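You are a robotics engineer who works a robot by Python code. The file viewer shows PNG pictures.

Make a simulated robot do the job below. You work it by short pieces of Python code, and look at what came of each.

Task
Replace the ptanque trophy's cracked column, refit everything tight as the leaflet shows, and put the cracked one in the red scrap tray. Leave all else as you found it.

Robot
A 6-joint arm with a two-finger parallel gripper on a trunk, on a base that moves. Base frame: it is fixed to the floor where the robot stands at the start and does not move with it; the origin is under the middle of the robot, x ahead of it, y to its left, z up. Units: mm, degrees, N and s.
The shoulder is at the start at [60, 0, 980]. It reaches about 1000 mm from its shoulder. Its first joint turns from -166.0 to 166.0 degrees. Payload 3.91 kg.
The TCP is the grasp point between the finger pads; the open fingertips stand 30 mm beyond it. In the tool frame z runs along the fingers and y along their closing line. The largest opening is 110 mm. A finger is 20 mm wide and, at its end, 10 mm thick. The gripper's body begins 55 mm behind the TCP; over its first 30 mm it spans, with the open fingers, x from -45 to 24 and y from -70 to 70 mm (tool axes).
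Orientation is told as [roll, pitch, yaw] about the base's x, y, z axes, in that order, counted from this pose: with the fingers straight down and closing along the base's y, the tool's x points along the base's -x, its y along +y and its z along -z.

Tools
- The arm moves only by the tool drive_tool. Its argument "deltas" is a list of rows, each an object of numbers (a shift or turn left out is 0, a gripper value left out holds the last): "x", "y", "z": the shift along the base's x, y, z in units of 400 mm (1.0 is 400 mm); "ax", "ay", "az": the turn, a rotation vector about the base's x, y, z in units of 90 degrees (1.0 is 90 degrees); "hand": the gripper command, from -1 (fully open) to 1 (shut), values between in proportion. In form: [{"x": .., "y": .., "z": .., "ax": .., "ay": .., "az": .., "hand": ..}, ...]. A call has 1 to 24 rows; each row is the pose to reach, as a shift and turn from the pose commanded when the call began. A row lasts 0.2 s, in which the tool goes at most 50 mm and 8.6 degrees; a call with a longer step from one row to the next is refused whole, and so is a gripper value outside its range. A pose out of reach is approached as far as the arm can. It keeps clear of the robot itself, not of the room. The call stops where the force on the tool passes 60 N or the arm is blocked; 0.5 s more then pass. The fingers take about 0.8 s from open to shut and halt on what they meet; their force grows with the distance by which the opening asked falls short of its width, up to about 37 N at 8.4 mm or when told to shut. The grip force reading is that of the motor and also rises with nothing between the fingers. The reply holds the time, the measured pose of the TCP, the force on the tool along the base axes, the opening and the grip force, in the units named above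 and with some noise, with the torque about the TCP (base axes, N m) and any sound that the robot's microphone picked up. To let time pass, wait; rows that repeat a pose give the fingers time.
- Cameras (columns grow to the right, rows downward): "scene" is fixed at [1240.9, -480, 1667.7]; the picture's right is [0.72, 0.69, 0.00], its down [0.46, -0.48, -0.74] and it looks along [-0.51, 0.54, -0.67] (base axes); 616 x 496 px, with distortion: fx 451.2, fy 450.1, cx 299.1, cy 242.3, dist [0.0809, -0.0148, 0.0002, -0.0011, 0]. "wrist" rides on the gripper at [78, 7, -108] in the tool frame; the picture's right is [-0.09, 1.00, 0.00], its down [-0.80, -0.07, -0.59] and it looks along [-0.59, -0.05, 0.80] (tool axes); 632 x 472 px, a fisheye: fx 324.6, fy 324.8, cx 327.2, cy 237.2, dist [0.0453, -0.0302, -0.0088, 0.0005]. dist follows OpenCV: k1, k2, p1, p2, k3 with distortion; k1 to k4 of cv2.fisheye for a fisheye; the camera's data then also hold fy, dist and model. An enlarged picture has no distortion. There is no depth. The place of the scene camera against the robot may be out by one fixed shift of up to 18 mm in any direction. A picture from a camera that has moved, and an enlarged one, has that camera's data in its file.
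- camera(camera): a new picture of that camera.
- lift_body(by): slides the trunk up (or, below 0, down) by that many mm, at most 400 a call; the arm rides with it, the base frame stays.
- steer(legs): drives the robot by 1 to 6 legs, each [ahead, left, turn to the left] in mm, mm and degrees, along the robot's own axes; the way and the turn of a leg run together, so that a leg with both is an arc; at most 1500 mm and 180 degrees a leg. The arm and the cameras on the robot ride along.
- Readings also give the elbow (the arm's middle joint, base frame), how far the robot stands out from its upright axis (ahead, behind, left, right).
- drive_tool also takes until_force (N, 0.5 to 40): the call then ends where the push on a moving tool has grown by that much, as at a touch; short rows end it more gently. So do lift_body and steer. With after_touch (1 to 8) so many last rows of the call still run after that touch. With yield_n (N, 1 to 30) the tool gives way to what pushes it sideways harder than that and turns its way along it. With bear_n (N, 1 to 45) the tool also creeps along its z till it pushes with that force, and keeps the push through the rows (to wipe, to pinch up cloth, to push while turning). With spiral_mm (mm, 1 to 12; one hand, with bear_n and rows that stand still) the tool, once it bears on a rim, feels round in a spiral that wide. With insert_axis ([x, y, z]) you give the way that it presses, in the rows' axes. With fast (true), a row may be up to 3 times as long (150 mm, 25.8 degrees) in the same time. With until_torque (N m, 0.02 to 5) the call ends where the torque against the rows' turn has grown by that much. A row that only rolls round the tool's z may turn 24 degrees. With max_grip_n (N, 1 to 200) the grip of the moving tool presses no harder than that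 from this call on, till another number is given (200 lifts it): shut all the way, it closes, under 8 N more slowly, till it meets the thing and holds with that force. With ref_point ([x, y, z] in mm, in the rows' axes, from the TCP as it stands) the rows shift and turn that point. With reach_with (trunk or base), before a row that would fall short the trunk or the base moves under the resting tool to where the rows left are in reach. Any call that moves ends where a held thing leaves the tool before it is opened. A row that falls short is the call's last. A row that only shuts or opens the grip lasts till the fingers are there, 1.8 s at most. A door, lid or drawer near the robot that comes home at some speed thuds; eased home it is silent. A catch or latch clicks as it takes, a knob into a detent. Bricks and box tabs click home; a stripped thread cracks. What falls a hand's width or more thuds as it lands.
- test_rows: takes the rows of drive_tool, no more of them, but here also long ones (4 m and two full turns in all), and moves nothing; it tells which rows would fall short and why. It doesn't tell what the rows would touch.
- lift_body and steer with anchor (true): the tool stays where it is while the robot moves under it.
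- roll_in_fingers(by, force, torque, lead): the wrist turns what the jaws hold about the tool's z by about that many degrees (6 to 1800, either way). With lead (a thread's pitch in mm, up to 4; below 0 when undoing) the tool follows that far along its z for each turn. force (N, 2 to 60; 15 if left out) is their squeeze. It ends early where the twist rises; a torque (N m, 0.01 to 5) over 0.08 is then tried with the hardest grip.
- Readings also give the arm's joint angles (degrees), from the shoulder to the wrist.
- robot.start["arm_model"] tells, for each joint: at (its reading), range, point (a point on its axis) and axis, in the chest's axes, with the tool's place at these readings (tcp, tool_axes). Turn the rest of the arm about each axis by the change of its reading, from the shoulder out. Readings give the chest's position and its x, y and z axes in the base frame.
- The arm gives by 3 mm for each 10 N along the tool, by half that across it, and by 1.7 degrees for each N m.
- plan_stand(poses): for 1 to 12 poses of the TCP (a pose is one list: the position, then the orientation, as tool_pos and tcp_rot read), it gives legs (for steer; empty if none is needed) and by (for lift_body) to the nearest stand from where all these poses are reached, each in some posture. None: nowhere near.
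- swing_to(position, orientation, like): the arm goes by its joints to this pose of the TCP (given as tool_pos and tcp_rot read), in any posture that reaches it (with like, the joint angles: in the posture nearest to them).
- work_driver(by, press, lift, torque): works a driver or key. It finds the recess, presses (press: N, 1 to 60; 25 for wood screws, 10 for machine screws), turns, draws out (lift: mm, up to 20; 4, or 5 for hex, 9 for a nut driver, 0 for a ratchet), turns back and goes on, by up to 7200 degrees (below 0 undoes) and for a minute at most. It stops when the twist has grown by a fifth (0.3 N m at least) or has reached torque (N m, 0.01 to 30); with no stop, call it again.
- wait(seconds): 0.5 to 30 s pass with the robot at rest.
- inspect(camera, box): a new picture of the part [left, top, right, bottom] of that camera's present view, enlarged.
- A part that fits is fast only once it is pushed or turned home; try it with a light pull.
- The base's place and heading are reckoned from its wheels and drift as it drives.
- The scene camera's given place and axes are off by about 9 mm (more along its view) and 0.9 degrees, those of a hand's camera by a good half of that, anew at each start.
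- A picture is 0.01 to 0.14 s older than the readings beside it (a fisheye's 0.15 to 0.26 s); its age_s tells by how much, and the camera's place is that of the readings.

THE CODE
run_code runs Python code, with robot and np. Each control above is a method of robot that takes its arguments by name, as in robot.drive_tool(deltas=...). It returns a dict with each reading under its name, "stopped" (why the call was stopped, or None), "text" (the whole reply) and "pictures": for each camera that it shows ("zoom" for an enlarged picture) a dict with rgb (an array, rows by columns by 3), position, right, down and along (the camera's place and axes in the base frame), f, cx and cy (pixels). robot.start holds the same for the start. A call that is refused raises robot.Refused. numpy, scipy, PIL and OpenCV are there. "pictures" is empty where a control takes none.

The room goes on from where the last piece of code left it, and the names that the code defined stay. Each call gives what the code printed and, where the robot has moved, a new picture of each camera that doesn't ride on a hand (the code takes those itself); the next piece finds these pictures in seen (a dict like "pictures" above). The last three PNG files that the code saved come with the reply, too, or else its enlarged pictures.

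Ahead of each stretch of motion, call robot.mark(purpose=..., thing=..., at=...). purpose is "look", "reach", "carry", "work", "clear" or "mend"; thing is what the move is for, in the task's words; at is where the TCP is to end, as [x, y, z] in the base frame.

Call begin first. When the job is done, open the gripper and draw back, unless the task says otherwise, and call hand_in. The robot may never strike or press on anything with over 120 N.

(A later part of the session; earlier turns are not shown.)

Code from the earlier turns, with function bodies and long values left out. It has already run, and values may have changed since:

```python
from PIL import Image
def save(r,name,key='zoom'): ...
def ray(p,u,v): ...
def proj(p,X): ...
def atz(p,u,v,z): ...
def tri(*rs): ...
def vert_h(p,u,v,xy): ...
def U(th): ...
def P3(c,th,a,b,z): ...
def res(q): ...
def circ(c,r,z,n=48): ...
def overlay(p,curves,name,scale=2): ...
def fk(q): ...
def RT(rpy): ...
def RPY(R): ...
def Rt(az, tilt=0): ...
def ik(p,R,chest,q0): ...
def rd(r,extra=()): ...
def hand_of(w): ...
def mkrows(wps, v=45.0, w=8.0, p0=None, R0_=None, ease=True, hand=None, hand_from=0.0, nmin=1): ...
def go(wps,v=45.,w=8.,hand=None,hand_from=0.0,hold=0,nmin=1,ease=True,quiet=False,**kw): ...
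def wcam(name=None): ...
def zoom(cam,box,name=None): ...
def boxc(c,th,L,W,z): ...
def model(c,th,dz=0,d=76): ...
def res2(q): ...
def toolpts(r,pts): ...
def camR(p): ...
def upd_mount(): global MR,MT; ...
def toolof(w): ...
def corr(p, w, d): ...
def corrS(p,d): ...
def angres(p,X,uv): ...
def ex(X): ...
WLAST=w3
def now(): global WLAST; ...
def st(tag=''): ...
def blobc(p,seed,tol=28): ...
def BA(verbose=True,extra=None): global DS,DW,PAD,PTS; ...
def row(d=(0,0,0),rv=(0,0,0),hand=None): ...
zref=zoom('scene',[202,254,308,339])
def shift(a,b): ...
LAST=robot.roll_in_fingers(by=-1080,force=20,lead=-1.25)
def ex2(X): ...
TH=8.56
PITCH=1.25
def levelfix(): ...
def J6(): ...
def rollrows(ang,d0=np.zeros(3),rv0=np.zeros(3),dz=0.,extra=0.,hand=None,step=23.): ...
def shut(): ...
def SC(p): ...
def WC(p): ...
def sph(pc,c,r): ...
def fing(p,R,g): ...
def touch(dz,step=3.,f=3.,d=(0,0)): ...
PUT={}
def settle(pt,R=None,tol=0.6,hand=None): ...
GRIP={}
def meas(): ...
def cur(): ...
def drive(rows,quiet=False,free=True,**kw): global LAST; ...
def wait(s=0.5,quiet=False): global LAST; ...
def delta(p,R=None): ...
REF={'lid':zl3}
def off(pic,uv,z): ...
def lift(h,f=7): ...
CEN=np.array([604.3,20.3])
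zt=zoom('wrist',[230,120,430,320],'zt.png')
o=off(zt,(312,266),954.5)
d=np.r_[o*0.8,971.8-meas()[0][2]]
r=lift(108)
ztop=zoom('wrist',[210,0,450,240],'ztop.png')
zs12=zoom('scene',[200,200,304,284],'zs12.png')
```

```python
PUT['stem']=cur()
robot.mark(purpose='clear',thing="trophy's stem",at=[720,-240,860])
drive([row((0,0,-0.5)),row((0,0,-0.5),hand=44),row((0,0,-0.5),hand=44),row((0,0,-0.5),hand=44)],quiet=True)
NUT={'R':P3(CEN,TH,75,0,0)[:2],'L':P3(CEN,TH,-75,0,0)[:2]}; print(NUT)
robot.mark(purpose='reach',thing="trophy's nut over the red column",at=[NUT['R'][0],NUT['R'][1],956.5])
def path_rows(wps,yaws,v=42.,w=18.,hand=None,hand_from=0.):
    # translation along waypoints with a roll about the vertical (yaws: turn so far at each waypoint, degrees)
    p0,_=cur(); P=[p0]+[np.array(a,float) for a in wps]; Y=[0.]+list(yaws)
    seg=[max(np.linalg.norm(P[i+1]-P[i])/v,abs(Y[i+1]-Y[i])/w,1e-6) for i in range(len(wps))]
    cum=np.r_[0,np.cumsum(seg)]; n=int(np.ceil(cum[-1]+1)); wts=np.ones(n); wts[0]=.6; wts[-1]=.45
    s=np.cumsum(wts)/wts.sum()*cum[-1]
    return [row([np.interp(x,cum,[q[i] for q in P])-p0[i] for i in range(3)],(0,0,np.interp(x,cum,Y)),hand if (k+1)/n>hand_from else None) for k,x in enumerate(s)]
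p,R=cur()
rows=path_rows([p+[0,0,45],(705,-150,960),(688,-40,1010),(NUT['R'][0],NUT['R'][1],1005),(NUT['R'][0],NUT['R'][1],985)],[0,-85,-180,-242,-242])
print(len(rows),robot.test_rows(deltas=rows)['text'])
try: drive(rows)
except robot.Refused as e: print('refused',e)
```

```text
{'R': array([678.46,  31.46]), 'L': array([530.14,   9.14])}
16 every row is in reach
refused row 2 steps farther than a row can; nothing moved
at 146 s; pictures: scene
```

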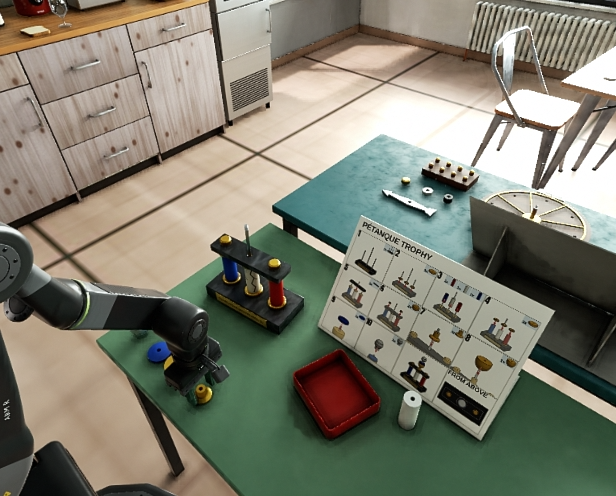

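```python
rows=path_rows([p+[0,0,50],(705,-150,960),(688,-40,1010),(NUT['R'][0],NUT['R'][1],1005),(NUT['R'][0],NUT['R'][1],985)],[0,-85,-180,-242,-242],v=35,w=14)
print(len(rows))
drive(rows,fast=True); wait(0.5,True)
zn=zoom('wrist',[250,130,410,290],'zn.png'); Image.fromarray(WLAST['rgb']).save('w.png')
```

```text
21
t 150.2 pos [678.44  30.72 983.18] cmd [678.46  31.31 984.64] rpy [ -0.33  -0.58 -53.24] F [0.1, -0.6, 0.2] T [0.01, -0.03, -0.02] w 43.7 J [-101.5, 49.0, 0.0, 41.1, 0.1, 90.3, 154.1] | None
at 151 s; pictures: scene, zn.png, w.png
```

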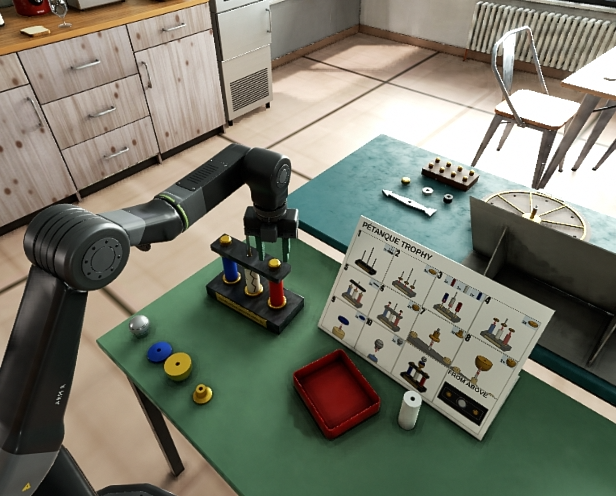

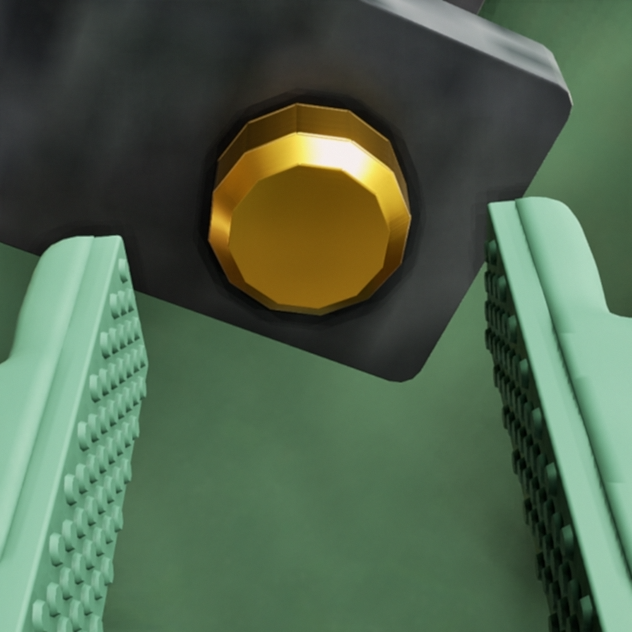

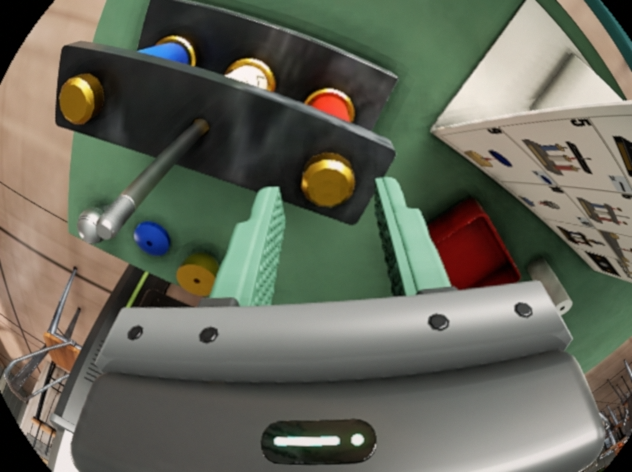

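```python
o=off(zn,(309,234.5),941); m=meas()[0]; print(o,'nut by meas',m[:2]+o, NUT['R'])
tgt=0.5*(m[:2]+o)+0.5*NUT['R']
d,rv=delta((tgt[0],tgt[1],957.0),Rt(-53.4)); rv=rv+levelfix()*0.6
drive([row(d*k,rv*min(1,2*k),hand=38) for k in (.3,.6,.85,1)],until_force=4)
wait(0.5,True); zn_b=zoom('wrist',[250,130,410,290],'zn.png')
zs13=zoom('scene',[240,225,320,290],'zs13.png')
```

```text
[-1.01  1.08] nut by meas [677.3  31.4] [678.46  31.46]
t 152.2 pos [678.89  31.99 955.77] cmd [678.08  31.54 956.75] rpy [ -0.08   0.21 -53.51] F [-0.1, -0.5, 0.1] T [0.04, 0.01, 0.01] w 37.8 J [-101.5, 49.6, 0.0, 44.5, 0.2, 85.7, 154.3] | None
at 153 s; pictures: scene, zn.png, zs13.png
```

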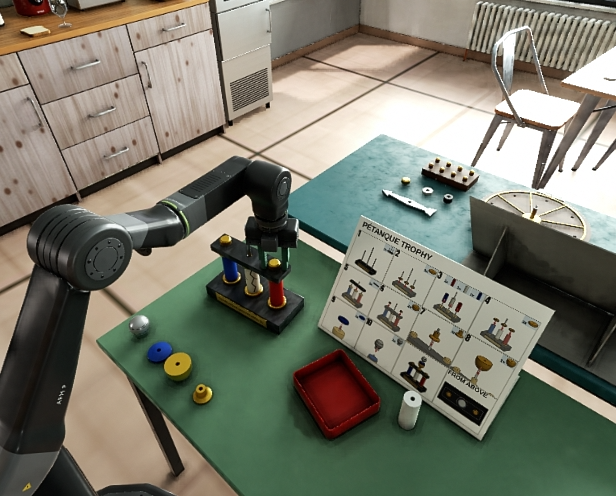

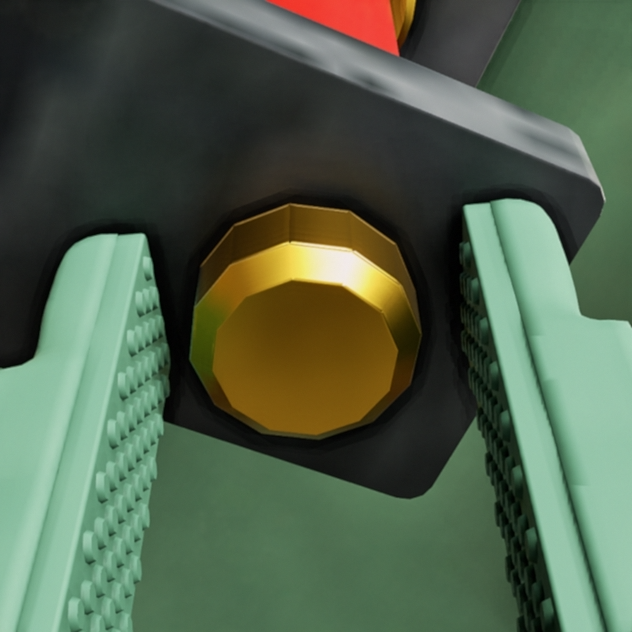

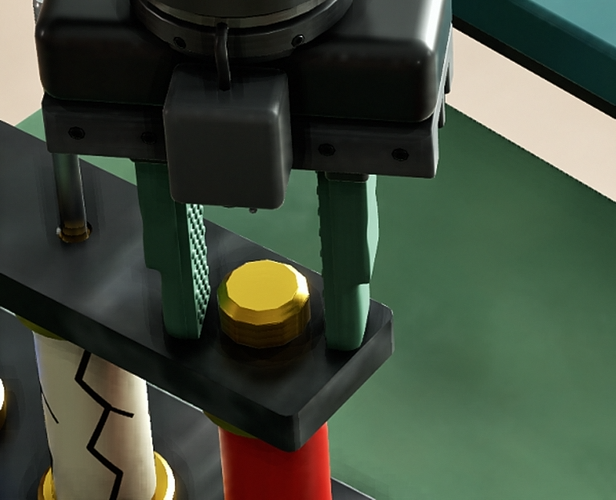

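```python
o=off(zn_b,(306,357),941); m=meas()[0]; print(o,'nut by meas',m[:2]+o)
d=np.r_[o*0.8,0.5]
drive([row(d),row(d)],quiet=True)
drive([row(hand=0)],max_grip_n=200); wait(0.5)
robot.mark(purpose='work',thing="trophy's nut over the red column (unscrew)",at=[678,31.5,960])
for a in (2,3,5): drive([row(rv=(0,0,a/2)),row(rv=(0,0,a))],free=False)
```

```text
[-0.39 -0.53] nut by meas [678.59  31.48]
t 154.1 pos [678.52  32.2  956.84] cmd [677.77  31.12 957.25] rpy [ -0.09   0.15 -53.52] F [0.18, -0.29, 0.14] T [0.06, -0.04, -0.02] w 26.9 J [-101.6, 49.5, 0.0, 44.4, 0.2, 85.8, 154.3] | None
wait pos [678.56  32.2  956.83] F [0.04, 0.04, 0.13] T [-0.02, 0.0, 0.0] w 26.9
t 155.4 pos [678.4   31.86 957.09] cmd [677.77  31.12 957.25] rpy [ -0.08   0.1  -51.33] F [0.3, -2.2, -1.1] T [0.06, 0.02, -0.06] w 26.9 J [-101.6, 49.5, 0.0, 44.4, 0.2, 85.9, 152.2] | None
t 156.0 pos [678.72  31.06 956.61] cmd [677.77  31.12 957.25] rpy [ -0.09   0.08 -48.54] F [1.5, 0.6, 0.5] T [0.01, 0.02, -0.06] w 26.9 J [-101.6, 49.5, 0.0, 44.4, 0.2, 85.9, 149.4] | None
t 156.6 pos [677.73  32.11 956.4 ] cmd [677.77  31.12 957.25] rpy [ -0.13   0.18 -43.76] F [2.6, 1.7, -0.6] T [0.01, -0.03, -0.07] w 26.9 J [-101.6, 49.5, 0.0, 44.4, 0.2, 85.9, 144.6] | None
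at 157 s; pictures: scene
```

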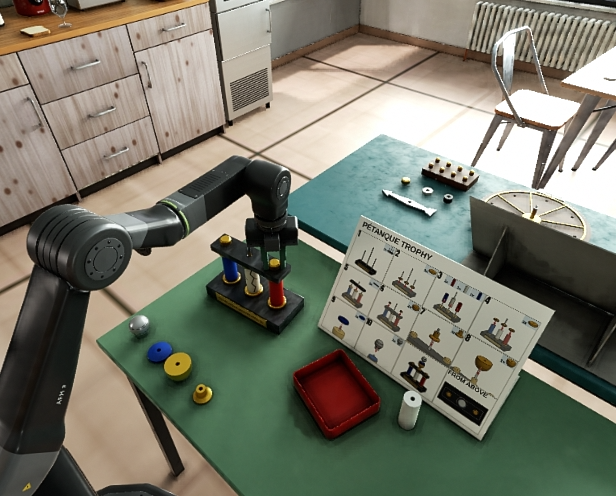

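```python
def angs(a,b,step=22.):
    L=abs(b-a); a0=min(8.,L/2); n=max(1,int(np.ceil((L-2*a0)/step)))
    s=np.r_[np.linspace(a0,L-a0,n+1),L] if L>16 else np.array([L/2,L])
    return a+np.sign(b-a)*s
PULL=1.5
def undo_stroke(ang,wopen,first=False,dxy=(0,0),pitch=PITCH):
    rows=[]; z0=0.
    if not first:
        rows.append(row(hand=wopen)); z0=-PULL
        for a in angs(0,-ang): rows.append(row((dxy[0],dxy[1],z0),(0,0,a),wopen))
        rows.append(row((dxy[0],dxy[1],z0),(0,0,-ang),0)); a0=-ang
    else: a0=0; dxy=(0,0)
    for a in angs(a0,a0+ang):
        fr=(a-a0)/ang; rows.append(row((dxy[0],dxy[1],z0+pitch*ang/360*fr+PULL*max(0,(fr-.55)/.45)),(0,0,a),0))
    rows+=[rows[-1]]*3
    return drive(rows,free=False)
r=undo_stroke(112,38,first=True); TURNS={'R':122}
print(RPY(cur()[1]))
for i in range(2):
    if r['mean force'][2]>-2.0 or r['stopped']: break
    r=undo_stroke(120,37); TURNS['R']+=120
zn_c=zoom('wrist',[250,130,410,290],'zn.png')
```

```text
t 158.7 pos [678.05  31.2  957.41] cmd [677.77  31.12 959.14] rpy [-0.14  0.38 68.45] F [0.83, -2.18, -5.22] T [0.05, 0.0, 0.02] w 26.9 J [-101.6, 49.7, 0.0, 44.0, 0.1, 86.6, 32.4] | None
[ 0.06  0.22 68.58]
t 163.8 pos [678.78  31.52 957.27] cmd [677.77  31.12 959.56] rpy [-0.22  0.36 68.68] F [1.25, -3.68, -2.99] T [0.06, 0.02, -0.02] w 28.0 J [-101.6, 49.7, 0.0, 44.0, 0.1, 86.7, 32.2] | None
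t 169.8 pos [678.35  31.17 958.21] cmd [677.77  31.12 959.98] rpy [ 0.    0.3  68.83] F [2.12, 0.36, -2.63] T [0.06, 0.04, 0.03] w 27.2 J [-101.6, 49.5, 0.0, 44.0, 0.1, 86.6, 32.1] | None
at 170 s; pictures: scene, zn.png
```

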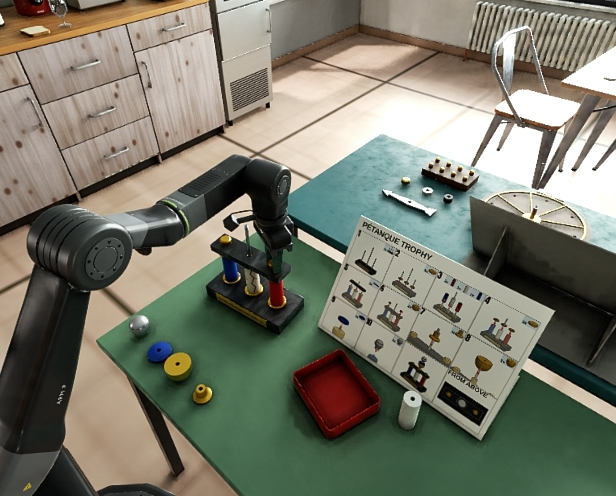

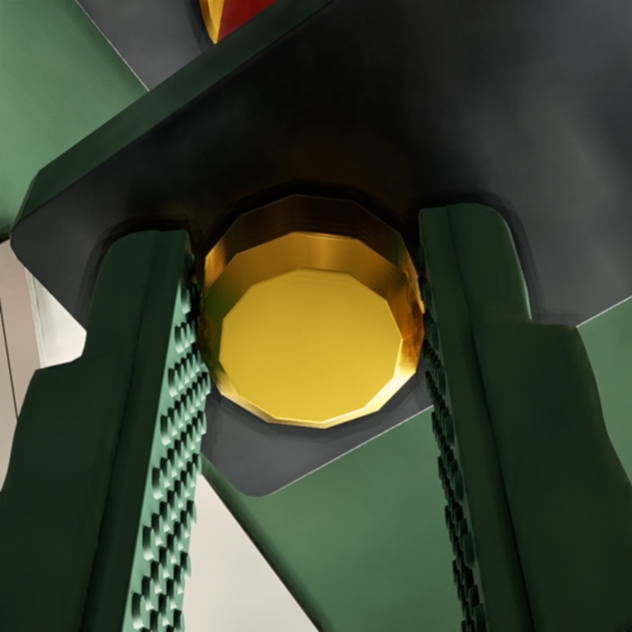

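```python
LASTPULL=[1.5]
def undo_stroke(ang,wopen,first=False,dxy=(0,0),pitch=PITCH,pull=2.0):
    rows=[]; z0=0.
    if not first:
        rows.append(row(hand=wopen)); z0=-LASTPULL[0]
        for a in angs(0,-ang): rows.append(row((dxy[0],dxy[1],z0),(0,0,a),wopen))
        rows.append(rows[-1]); rows.append(row((dxy[0],dxy[1],z0),(0,0,-ang),0)); a0=-ang
    else: a0=0; dxy=(0,0)
    for a in angs(a0,a0+ang):
        fr=(a-a0)/ang; rows.append(row((dxy[0],dxy[1],z0+pitch*ang/360*fr+pull*max(0,(fr-.55)/.45)),(0,0,a),0))
    rows+=[rows[-1]]*3; LASTPULL[0]=pull
    return drive(rows,free=False)
for i in range(9):
    r=undo_stroke(120,37); TURNS['R']+=120
    if r['mean force'][2]>-1.8 or r['stopped']: break
print(TURNS)
zn_c=zoom('wrist',[250,130,410,290],'zn.png')
zs13=zoom('scene',[240,225,320,290],'zs13.png')
```

```text
t 175.0 pos [678.73  30.98 958.65] cmd [677.77  31.12 960.89] rpy [-0.26  0.69 68.97] F [2.39, -4.04, -7.03] T [-0.01, 0.05, -0.05] w 26.4 J [-101.6, 49.9, 0.0, 43.5, 0.2, 87.3, 31.9] | None
t 181.1 pos [678.93  31.91 959.35] cmd [677.77  31.12 961.31] rpy [-0.2   0.34 68.68] F [0.71, -2.29, -5.99] T [0.05, 0.06, 0.0] w 27.8 J [-101.6, 49.6, 0.0, 43.7, 0.1, 86.9, 32.2] | None
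t 187.1 pos [678.    31.13 959.83] cmd [677.77  31.12 961.73] rpy [-0.14  0.19 68.78] F [0.87, -2.1, -2.99] T [0.06, 0.05, 0.02] w 27.4 J [-101.6, 49.5, 0.0, 43.9, 0.0, 86.8, 32.2] | None
t 192.9 pos [678.27  31.53 959.85] cmd [677.77  31.12 962.14] rpy [-0.14  0.51 68.48] F [0.71, -2.31, -5.37] T [0.03, 0.01, 0.0] w 26.3 J [-101.6, 49.7, 0.0, 43.6, 0.1, 87.1, 32.4] | None
t 198.8 pos [678.73  32.3  961.26] cmd [677.77  31.12 962.56] rpy [-0.22  0.43 68.47] F [0.45, -1.95, -5.22] T [-0.02, 0.01, 0.02] w 27.3 J [-101.6, 49.7, 0.0, 43.5, 0.0, 87.3, 32.5] | None
t 204.3 pos [678.91  31.97 960.95] cmd [677.77  31.12 962.98] rpy [-0.19  0.39 68.73] F [2.59, -0.13, -5.35] T [0.09, 0.03, 0.0] w 27.5 J [-101.7, 49.5, 0.0, 43.7, 0.0, 87.1, 32.2] | None
t 209.7 pos [677.41  31.86 962.54] cmd [677.77  31.12 963.39] rpy [-0.31  0.24 68.7 ] F [0.8, -0.67, -0.71] T [0.01, 0.01, 0.0] w 26.7 J [-101.7, 49.6, 0.0, 43.3, -0.1, 87.3, 32.3] | None
{'R': 1202}
at 210 s; pictures: scene, zn.png, zs13.png
```

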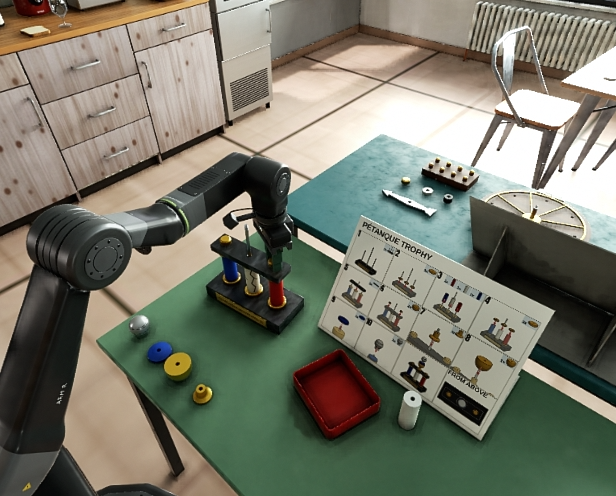

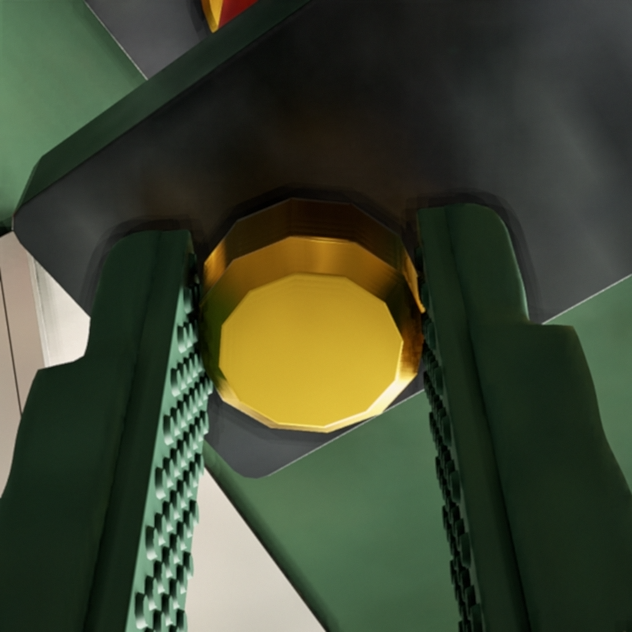

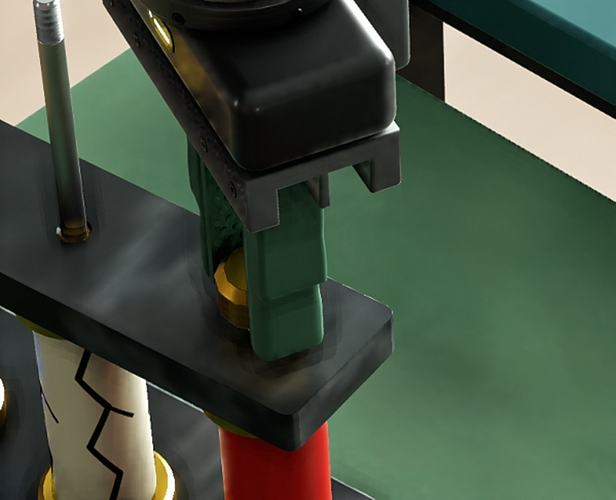

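```python
GRIP['nutR']=cur()
robot.mark(purpose='carry',thing="trophy's nut from the red column (set aside on the table)",at=[780,-150,793])
r=lift(30,5); assert r['stopped'] is None
wait(0.5); REF['nutR']=zoom('wrist',[250,130,410,290],'zn.png'); zs14=zoom('scene',[240,225,320,290],'zs14.png')
go([((700,-20,990),None),((750,-110,920),None),((780,-150,840),None),((780,-150,804),None)])
touch(-18,step=2.5,f=2.5)
```

```text
t 211.4 pos [678.11  32.27 992.16] cmd [677.84  31.35 993.15] rpy [-0.17  0.17 68.64] F [-0.8, 0.4, -0.9] T [0.0, 0.06, 0.01] w 26.7 J [-101.7, 48.8, 0.0, 40.0, 0.0, 91.4, 32.3] | None
wait pos [678.12  32.09 991.99] F [0.11, 0.44, -0.66] T [-0.04, -0.04, -0.02] w 26.7
t 214.0 pos [ 780.33 -150.5   802.58] cmd [ 780.07 -150.1   803.72] rpy [-0.19  0.19 68.6 ] F [-0.5, 0.6, -0.2] T [-0.01, 0.0, 0.01] w 26.7 J [-93.7, 39.2, 0.0, 92.6, -0.1, 48.3, 24.4] | None
t 216.0 pos [ 780.21 -149.06  791.84] cmd [ 780.07 -150.1   791.84] rpy [-0.17  0.24 68.55] F [-0.6, 0.6, -1.2] T [-0.02, 0.0, -0.01] w 26.7 J [-93.5, 40.5, 0.0, 92.7, -0.1, 47.1, 24.3] | stopped in row 8: the force on the tool changed by as much as was asked; the commanded pose now lies on the row's line, as far along as the tool got
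at 216 s; pictures: scene, zn.png, zs14.png
```

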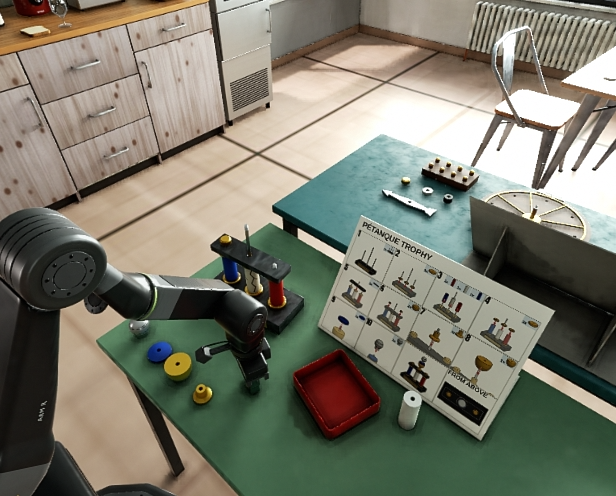

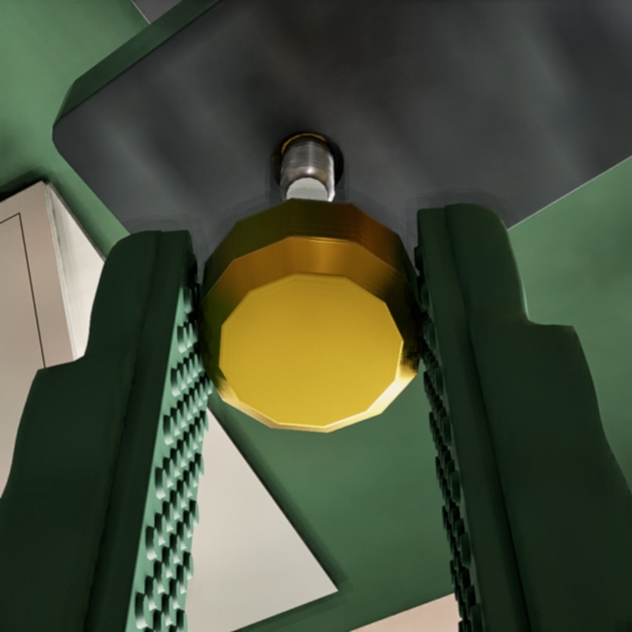

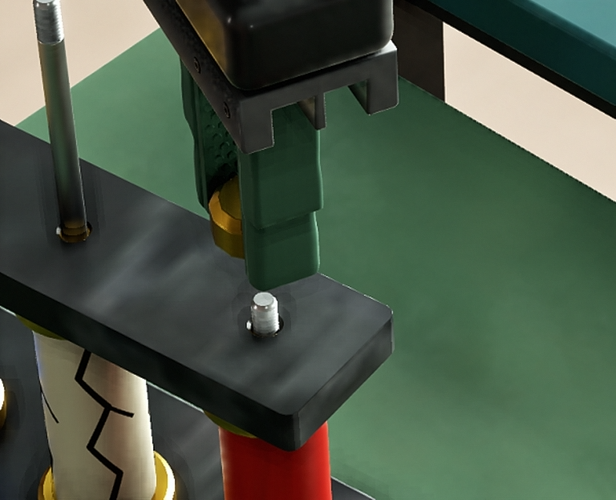

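```python
print('side rod top',vert_h(SC(zs14),264,299,NUT['R']),vert_h(SC(zs14),266,325,NUT['R']))
PUT['nutR']=cur(); 
robot.mark(purpose='clear',thing="trophy's nut from the red column",at=[780,-150,840])
drive([row(hand=44)],quiet=True)
robot.mark(purpose='reach',thing="trophy's nut over the blue column",at=[NUT['L'][0],NUT['L'][1],956.5])
p,R=cur()
go([(p+[0,0,45],None),((690,-130,940),Rt(90)),((570,-70,1000),Rt(115)),((NUT['L'][0],NUT['L'][1],1000),Rt(128.6)),((NUT['L'][0],NUT['L'][1],975),None)])
wait(0.5,True); zn=zoom('wrist',[250,130,410,290],'zn.png'); Image.fromarray(WLAST['rgb']).save('w.png')
```

```text
side rod top (array([678.44,  31.43, 935.41]), np.float64(0.041829661463081355)) (array([678.44,  31.43, 924.3 ]), np.float64(0.04081179753953884))
t 219.3 pos [528.38   9.41 974.7 ] cmd [529.78   9.19 974.94] rpy [ -0.15   0.14 128.66] F [-0.5, 0.2, -0.6] T [-0.01, 0.04, 0.01] w 43.4 J [-114.8, 50.4, 0.0, 39.8, -0.2, 89.7, -14.6] | None
at 220 s; pictures: scene, zn.png, w.png
```

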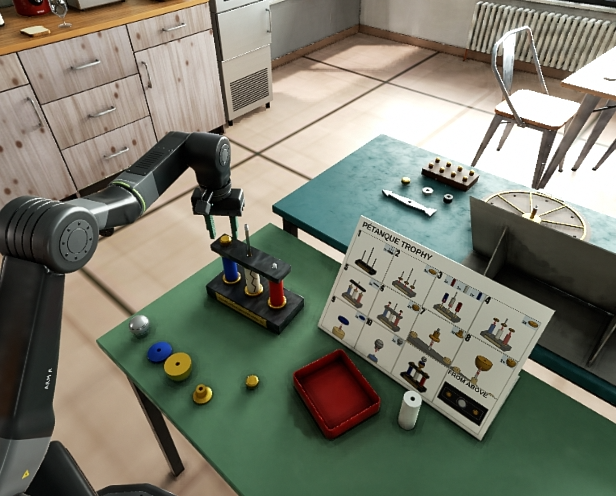

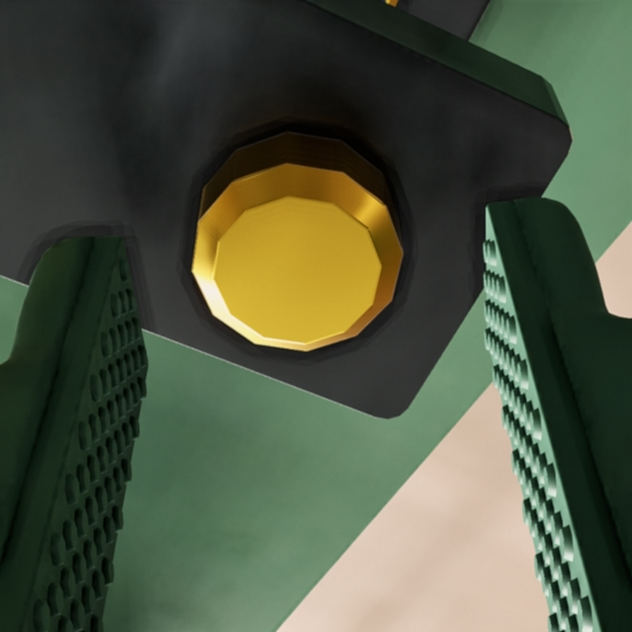

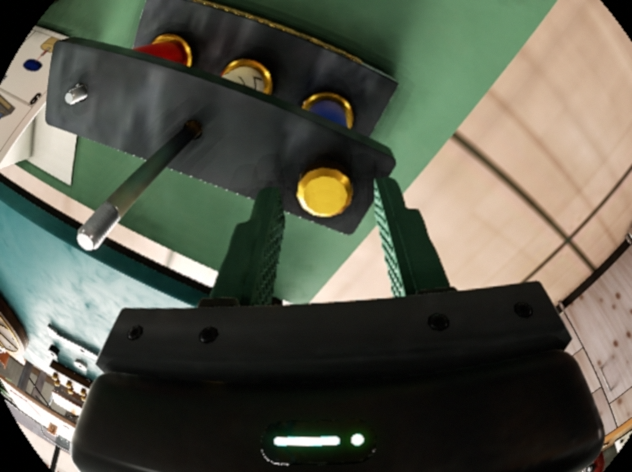

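```python
o=off(zn,(297.5,269.5),941); m=meas()[0]; print(o,'nut by meas',m[:2]+o, NUT['L'])
d=np.r_[0.5*o+0.5*(NUT['L']-cur()[0][:2]),957.3-cur()[0][2]]
drive([row(d*k,hand=38) for k in (.35,.7,1)],until_force=4)
drive([row(hand=0)],quiet=True); wait(0.5)
zn_b=zoom('wrist',[250,130,410,290],'zn.png')
robot.mark(purpose='work',thing="trophy's nut over the blue column (unscrew)",at=[530,9,962])
r=undo_stroke(120,37,first=True); TURNS['L']=120
```

```text
[ 2.15 -0.05] nut by meas [530.46   9.62] [530.14   9.14]
t 221.2 pos [530.52   8.85 956.82] cmd [530.93   9.08 957.2 ] rpy [ -0.21   0.26 128.59] F [0.2, -0.4, -0.4] T [0.0, 0.0, -0.02] w 37.5 J [-114.7, 50.7, 0.0, 42.2, -0.2, 87.2, -14.6] | None
wait pos [530.68   9.52 956.33] F [1.6, 1.76, 0.28] T [0.03, -0.03, -0.04] w 26.8
t 224.6 pos [529.98  10.95 957.12] cmd [530.93   9.08 959.62] rpy [  -0.13    0.25 -111.05] F [-2.86, 5.77, -3.78] T [0.06, -0.01, -0.05] w 26.8 J [-114.5, 50.6, 0.0, 42.2, -0.1, 86.7, -135.1] | None
at 225 s; pictures: scene, zn.png
```

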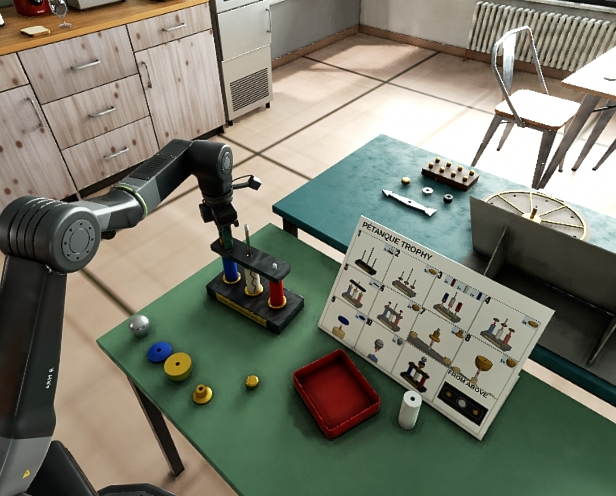

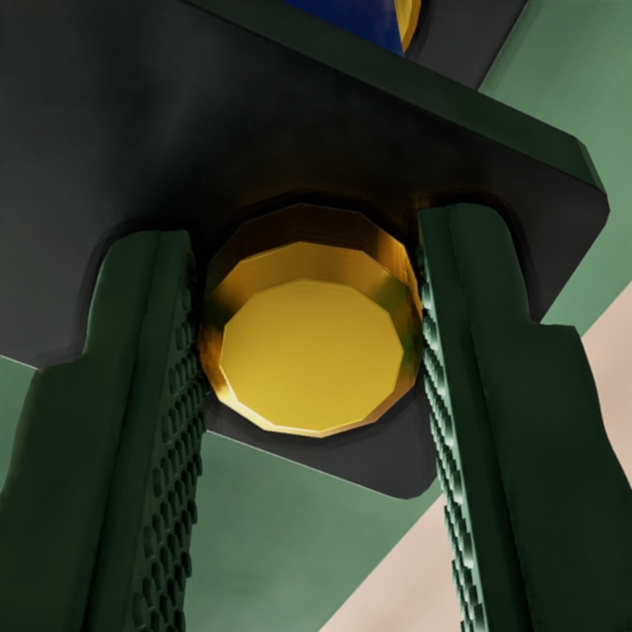

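```python
for i in range(11):
    r=undo_stroke(120,37,dxy=(-0.1,0.7) if i==0 else (0,0)); TURNS['L']+=120
    if r['mean force'][2]>-1.8 or r['stopped'] or np.hypot(*r['mean force'][:2])>7: break
print(TURNS)
zn_c=zoom('wrist',[250,130,410,290],'zn.png')
print(shift(zref,zoom('scene',[202,254,308,339],'zb.png')))
```

```text
t 230.7 pos [529.61   9.76 957.63] cmd [530.83   9.78 960.04] rpy [   0.26    0.05 -111.45] F [-3.56, 4.33, -4.11] T [0.07, 0.0, -0.03] w 27.5 J [-114.5, 50.7, 0.0, 41.9, -0.2, 87.2, -134.7] | None
t 236.4 pos [529.17   9.17 957.9 ] cmd [530.83   9.78 960.45] rpy [  -0.09   -0.09 -111.67] F [-3.2, -0.16, -3.71] T [0.04, 0.04, -0.05] w 26.9 J [-114.5, 50.8, 0.0, 41.9, 0.2, 87.2, -134.6] | None
t 241.8 pos [529.44  10.61 958.04] cmd [530.83   9.78 960.87] rpy [   0.21    0.05 -111.27] F [-5.49, 2.27, -4.31] T [0.08, 0.01, 0.0] w 26.9 J [-114.5, 50.9, 0.0, 41.7, -0.2, 87.3, -135.0] | None
t 247.8 pos [529.06  10.13 958.28] cmd [530.83   9.78 961.29] rpy [   0.23   -0.09 -111.5 ] F [-3.27, -0.79, -2.27] T [0.06, -0.02, 0.0] w 27.9 J [-114.5, 50.9, 0.0, 41.4, -0.1, 87.7, -134.7] | None
t 253.2 pos [529.15  10.13 958.57] cmd [530.83   9.78 961.7 ] rpy [   0.09   -0.07 -111.39] F [-4.27, 1.32, -4.64] T [0.03, 0.01, -0.02] w 26.9 J [-114.5, 50.7, 0.0, 41.6, 0.0, 87.5, -134.9] | None
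t 259.1 pos [529.73  10.4  960.43] cmd [530.83   9.78 962.12] rpy [   0.1    -0.2  -111.54] F [-3.53, -0.44, -3.72] T [0.05, 0.04, -0.03] w 27.2 J [-114.5, 50.9, 0.0, 41.3, 0.0, 87.8, -134.8] | None
t 264.9 pos [529.74   9.52 959.87] cmd [530.83   9.78 962.54] rpy [  -0.06    0.24 -111.47] F [-3.5, -0.71, -4.06] T [0.1, 0.06, -0.01] w 27.8 J [-114.5, 50.6, 0.0, 41.9, 0.0, 87.2, -134.8] | None
t 270.8 pos [529.16   9.86 961.93] cmd [530.83   9.78 962.95] rpy [   0.07   -0.18 -111.36] F [-3.21, -0.87, -1.89] T [0.01, 0.09, 0.0] w 26.7 J [-114.5, 50.8, 0.0, 41.3, 0.2, 87.9, -134.9] | None
t 276.0 pos [530.42   9.49 963.22] cmd [530.83   9.78 963.37] rpy [   0.27   -0.06 -111.36] F [-1.67, 1.36, -0.14] T [0.04, 0.08, 0.01] w 27.3 J [-114.5, 50.8, 0.0, 41.2, -0.1, 88.0, -134.8] | None
{'R': 1202, 'L': 1200}
(array([0.3 , 0.03], dtype=float32), array([0.37, 0.26], dtype=float32))
at 276 s; pictures: scene, zn.png, zb.png
```

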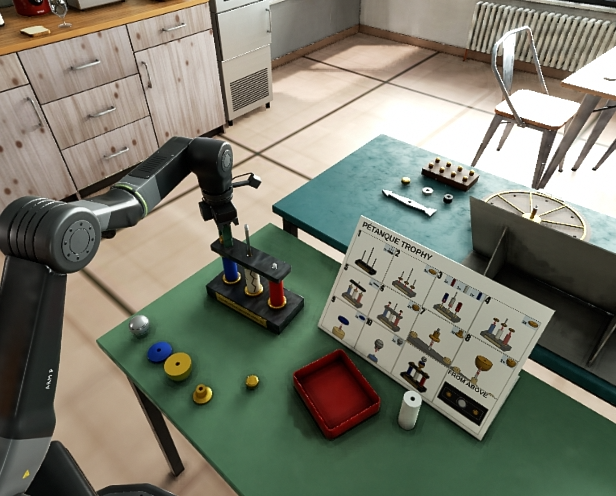

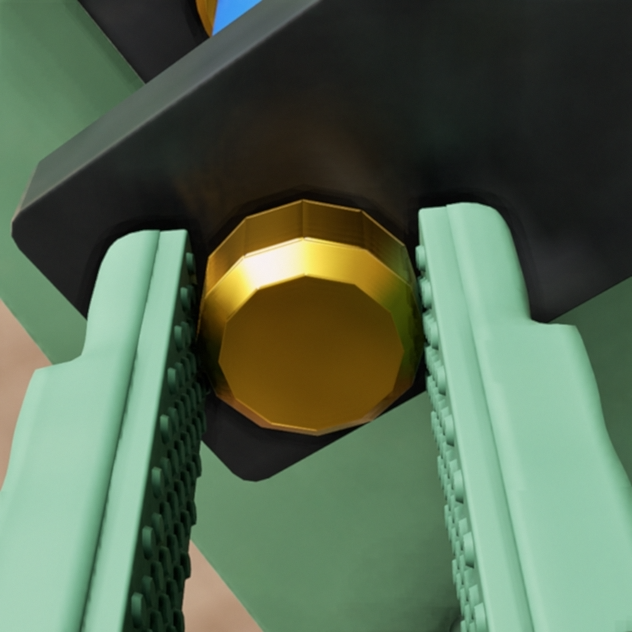

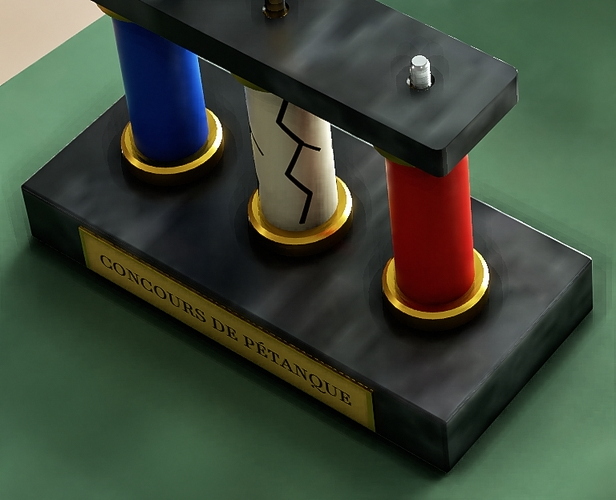

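```python
GRIP['nutL']=cur()
robot.mark(purpose='carry',thing="trophy's nut from the blue column (set aside on the table)",at=[455,-152,793])
r=lift(30,5); assert r['stopped'] is None
wait(0.5); REF['nutL']=zoom('wrist',[250,130,410,290],'zn.png'); wL=WLAST; zpl=zoom('wrist',[230,20,590,380],'zpl.png')
go([((510,-45,990),None),((470,-130,925),None),((455,-152,845),None),((455,-152,804),None)])
touch(-18,step=2.5,f=2.5)
```

```text
t 277.9 pos [531.23  10.12 994.7 ] cmd [530.91   9.85 993.64] rpy [   0.35   -0.1  -111.37] F [0.4, -0.2, -1.1] T [0.01, 0.01, 0.03] w 27.3 J [-114.5, 50.1, 0.0, 37.4, -0.1, 92.6, -134.8] | None
wait pos [530.94  10.26 994.35] F [-0.24, -0.24, -0.69] T [-0.04, -0.02, 0.02] w 27.3
t 280.5 pos [ 455.82 -152.65  804.42] cmd [ 455.16 -152.13  804.08] rpy [   0.06    0.01 -111.5 ] F [1.2, -0.3, -0.8] T [-0.02, 0.0, -0.02] w 27.3 J [-128.5, 45.8, 0.0, 78.9, -0.1, 55.1, -120.7] | None
t 282.3 pos [ 454.48 -151.06  791.46] cmd [ 455.16 -152.13  791.46] rpy [   0.05    0.06 -111.51] F [-0.1, 0.4, -0.4] T [-0.02, 0.0, -0.01] w 27.3 J [-128.5, 47.1, 0.0, 79.0, -0.1, 53.8, -120.7] | stopped in row 7: the force on the tool changed by as much as was asked; the commanded pose now lies on the row's line, as far along as the tool got
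at 282 s; pictures: scene, zn.png, zpl.png
```

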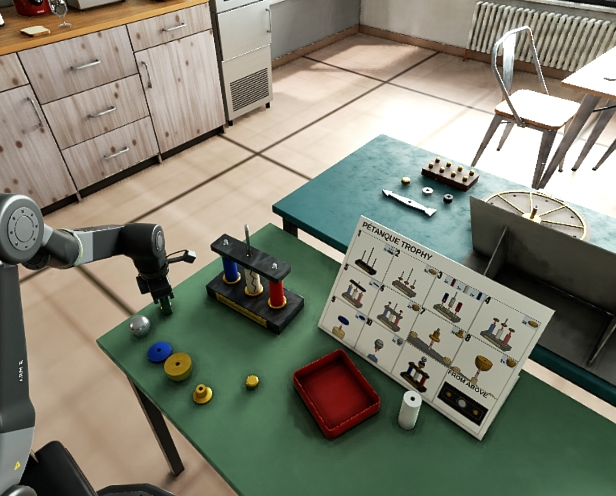

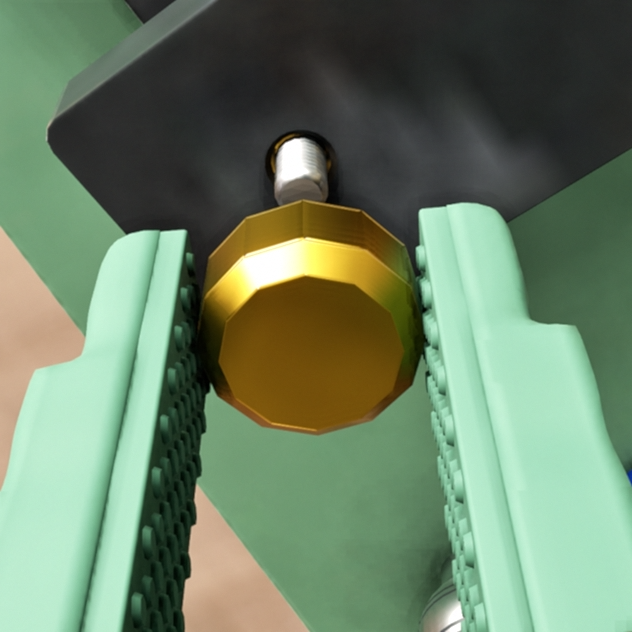

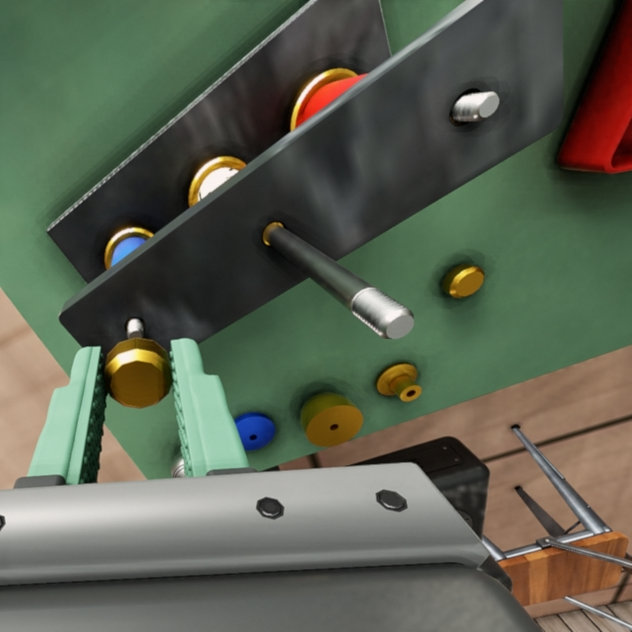

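```python
def Rtop(A,t): return Rt(A+180,-t)
chest=np.array(LAST['chest position'])
Rp=Rtop(TH,30); Gp=np.array([-3,0,26.5]); print(Rp)
Pp=np.r_[CEN,916.3]-Rp@Gp; print(Pp)
qs=np.array([-115,50,50,-20,80,-60.])
for n,p,R in [('grip',Pp,Rp),('up',Pp+[0,0,125],Rp),('park',Pp+[20,-140,-148],Rp)]:
    print(n,ik(p,R,chest,qs))
for A,t,top in [(98.6,30,1),(88,30,1),(80,30,1),(75,30,1),(98.6,42,0),(85,42,0),(115,42,0)]:
    R=Rtop(A,t) if top else Rt(A,t); q0=np.array([-110,40,80,-15,30,-150. if top else 20])
    print(A,t,top,[ik(np.r_[CEN,z]-R@[0,0,22],R,chest,q0)[0].round() for z in (880,905,1035,1110)])
for nm,P in (('spare',(1079,12,830)),('tray',(940,-45,835))):
  for A,t,top in [(90,30,1),(60,30,1),(45,30,1),(30,30,1),(90,42,0),(110,42,0),(45,42,0)]:
    R=Rtop(A,t) if top else Rt(A,t); q0=np.array([-65,50,70,0,30,-150. if top else 0])
    print(nm,A,t,top,ik(np.array(P)-R@[0,0,22],R,chest,q0)[0].round())
```

```text
[[ 0.86  0.15  0.49]
 [ 0.13 -0.99  0.07]
 [ 0.5   0.   -0.87]]
[593.77  18.71 940.75]
grip (array([-116.33,   54.11,   48.27,  -28.46,   87.94,  -68.57]), np.float64(4.547473508864641e-13))
up (array([-116.29,   51.73,   32.79,  -29.35,  103.58,  -77.26]), np.float64(5.3727688964499976e-11))
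park (array([-120.87,   49.01,   87.27,  -32.15,   60.38,  -47.39]), np.float64(1.8474111129762605e-13))
98.6 30 1 [array([-109.,   40.,   79.,  -10.,   32., -162.]), array([-109.,   38.,   77.,   -9.,   36., -163.]), array([-109.,   32.,   65.,   -7.,   54., -167.]), array([-109.,   30.,   55.,   -6.,   66., -168.])]
88 30 1 [array([-111.,   41.,   79.,  -21.,   34., -143.]), array([-111.,   39.,   78.,  -19.,   37., -145.]), array([-111.,   32.,   65.,  -14.,   56., -152.]), array([-111.,   31.,   55.,  -12.,   67., -155.])]
80 30 1 [array([-112.,   41.,   79.,  -27.,   37., -130.]), array([-112.,   40.,   77.,  -25.,   40., -132.]), array([-113.,   33.,   65.,  -19.,   58., -141.]), array([-113.,   32.,   54.,  -17.,   69., -145.])]
75 30 1 [array([-113.,   42.,   79.,  -29.,   39., -122.]), array([-113.,   40.,   77.,  -27.,   42., -125.]), array([-113.,   34.,   64.,  -21.,   60., -135.]), array([-113.,   33.,   53.,  -19.,   71., -139.])]
98.6 42 0 [array([-108.,   39.,   91.,  -39.,   11.,   45.]), array([-109.,   36.,   89.,  -28.,   15.,   35.]), array([-110.,   28.,   76.,  -13.,   35.,   19.]), array([-110.,   25.,   67.,  -10.,   47.,   16.])]
85 42 0 [array([-110.,   40.,   92.,  -63.,   19.,   80.]), array([-111.,   38.,   90.,  -53.,   21.,   71.]), array([-113.,   29.,   77.,  -30.,   39.,   45.]), array([-113.,   27.,   67.,  -24.,   50.,   38.])]
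115 42 0 [array([-105.,   38.,   82.,   21.,   20.,  -27.]), array([-105.,   36.,   81.,   18.,   23.,  -24.]), array([-105.,   28.,   72.,   11.,   39.,  -16.]), array([-105.,   26.,   63.,    9.,   50.,  -13.])]
spare 90 30 1 [ -62.   52.   59.   20.   43. -219.]
spare 60 30 1 [ -68.   51.   67.   -7.   33. -167.]
spare 45 30 1 [ -70.   52.   68.  -22.   35. -139.]
spare 30 30 1 [ -72.   53.   66.  -30.   42. -118.]
spare 90 42 0 [-59.  50.  65.  38.  33. -57.]
spare 110 42 0 [-55.  54.  56.  44.  52. -77.]
spare 45 42 0 [-69.  51.  81. -62.  18.  79.]
tray 90 30 1 [ -73.   39.   83.   17.   29. -210.]
tray 60 30 1 [ -80.   40.   91.  -26.   23. -139.]
tray 45 30 1 [ -82.   41.   91.  -38.   29. -112.]
tray 30 30 1 [-84.  43.  87. -41.  38. -96.]
tray 90 42 0 [-70.  38.  87.  43.  19. -57.]
tray 110 42 0 [-64.  41.  80.  51.  38. -82.]
tray 45 42 0 [-79.  41. 101. -87.  22. 114.]
at 282 s; pictures: none, as the robot has not moved
```

```python
PUT['nutL']=cur()
robot.mark(purpose='clear',thing="trophy's nut from the blue column",at=[455,-152,840])
drive([row(hand=46)],quiet=True)
robot.mark(purpose='reach',thing="trophy's top plate",at=Pp.round(1).tolist())
u_,v_=U(TH)
p,R=cur()
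pre=Pp-22*u_+[0,0,38]
go([(p+[0,0,50],None),((470,-110,930),Rt(228,-8)),((510,-25,1000),Rt(200,-22)),(Pp-50*u_+[0,0,55],Rp),(pre,None)],hand=76,hand_from=0.2)
wait(0.5,True); Image.fromarray(WLAST['rgb']).save('w.png')
zp=zoom('wrist',[200,0,460,260],'zp.png')
zs15=zoom('scene',[190,170,310,270],'zs15.png')
```

```text
t 286.0 pos [571.65  13.3  980.68] cmd [571.94  15.01 979.14] rpy [   0.09   30.24 -171.44] F [-0.1, 0.1, 0.0] T [-0.02, -0.02, 0.01] w 76.0 J [-118.9, 53.3, 0.0, 43.0, -28.3, 94.1, -69.8] | None
at 286 s; pictures: scene, w.png, zp.png, zs15.png
```

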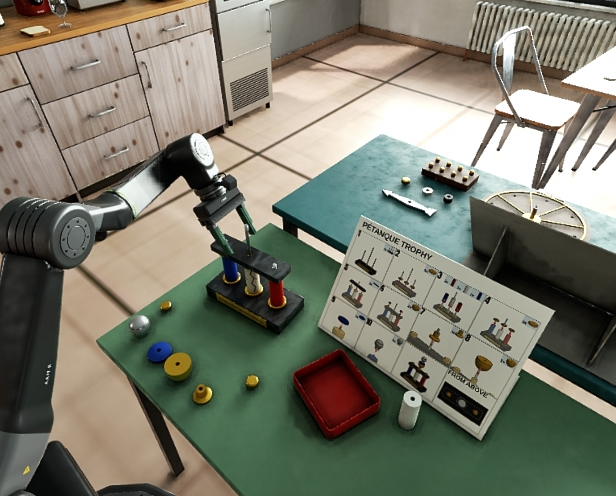

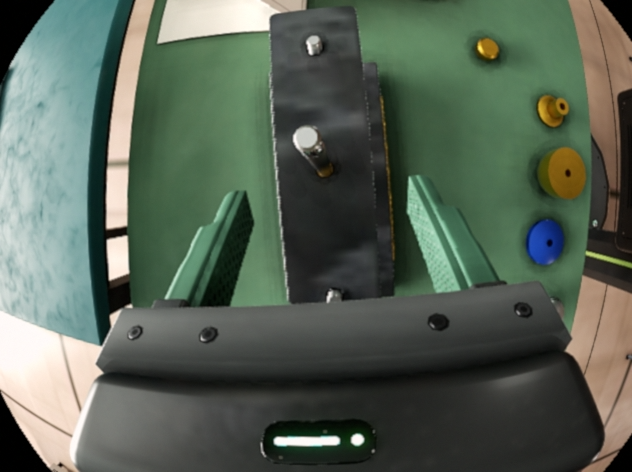

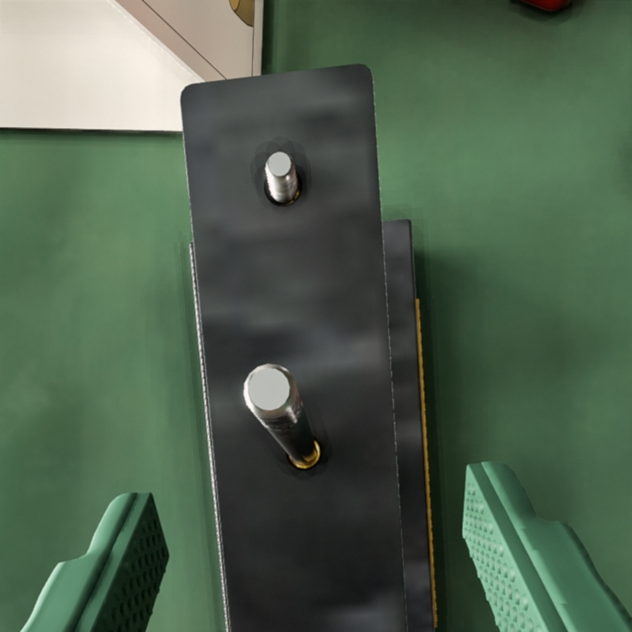

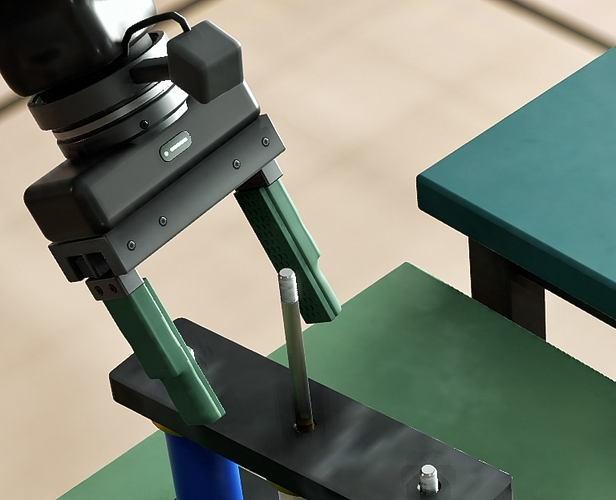

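```python
m=meas()[0]
a=m[:2]+off(zp,(268,387),1019.5); b=m[:2]+off(zp,(279,164),935.4); c=m[:2]+off(zp,(304,453),924.3); print(a,b,c,'cmd',cur()[0],'meas',m)
e1=atz(WC(zp),373,80,924.3); e2=atz(WC(zp),405,630,924.3); e3=atz(WC(zp),181,100,924.3); e4=atz(WC(zp),229,630,924.3)
print(np.degrees(np.arctan2(*(e1-e2)[1::-1])),np.degrees(np.arctan2(*(e3-e4)[1::-1])),(e3-e1)@v_, RPY(now()[1]))
tg=Pp.copy(); tg[:2]+=0.6*(cur()[0]-m)[:2]+0.6*(a-CEN)
print(tg)
go([(tg+[0,0,14],Rp),(tg,None)],v=16,hand=68,until_force=5)
wait(0.5); zp2=zoom('wrist',[200,0,460,260],'zp.png'); zs15=zoom('scene',[200,200,304,284],'zs15.png')
```

```text
[604.12  20.56] [678.64  31.69] [604.    20.23] cmd [571.94  15.01 979.14] meas [571.17  13.34 980.47]
8.356012528152228 8.41810169352273 54.606801343368595 [   0.17   30.19 -171.32]
[594.12  19.87 940.75]
t 288.7 pos [594.    20.59 940.83] cmd [594.1   20.01 940.77] rpy [   0.13   30.24 -171.31] F [-0.3, -0.2, -0.6] T [-0.01, 0.0, -0.02] w 68.0 J [-116.9, 54.3, 0.0, 47.5, -28.7, 88.4, -69.0] | None
wait pos [594.08  20.54 940.98] F [-0.09, 0.34, 0.02] T [0.02, 0.01, 0.01] w 68.0
at 289 s; pictures: scene, zp.png, zs15.png
```

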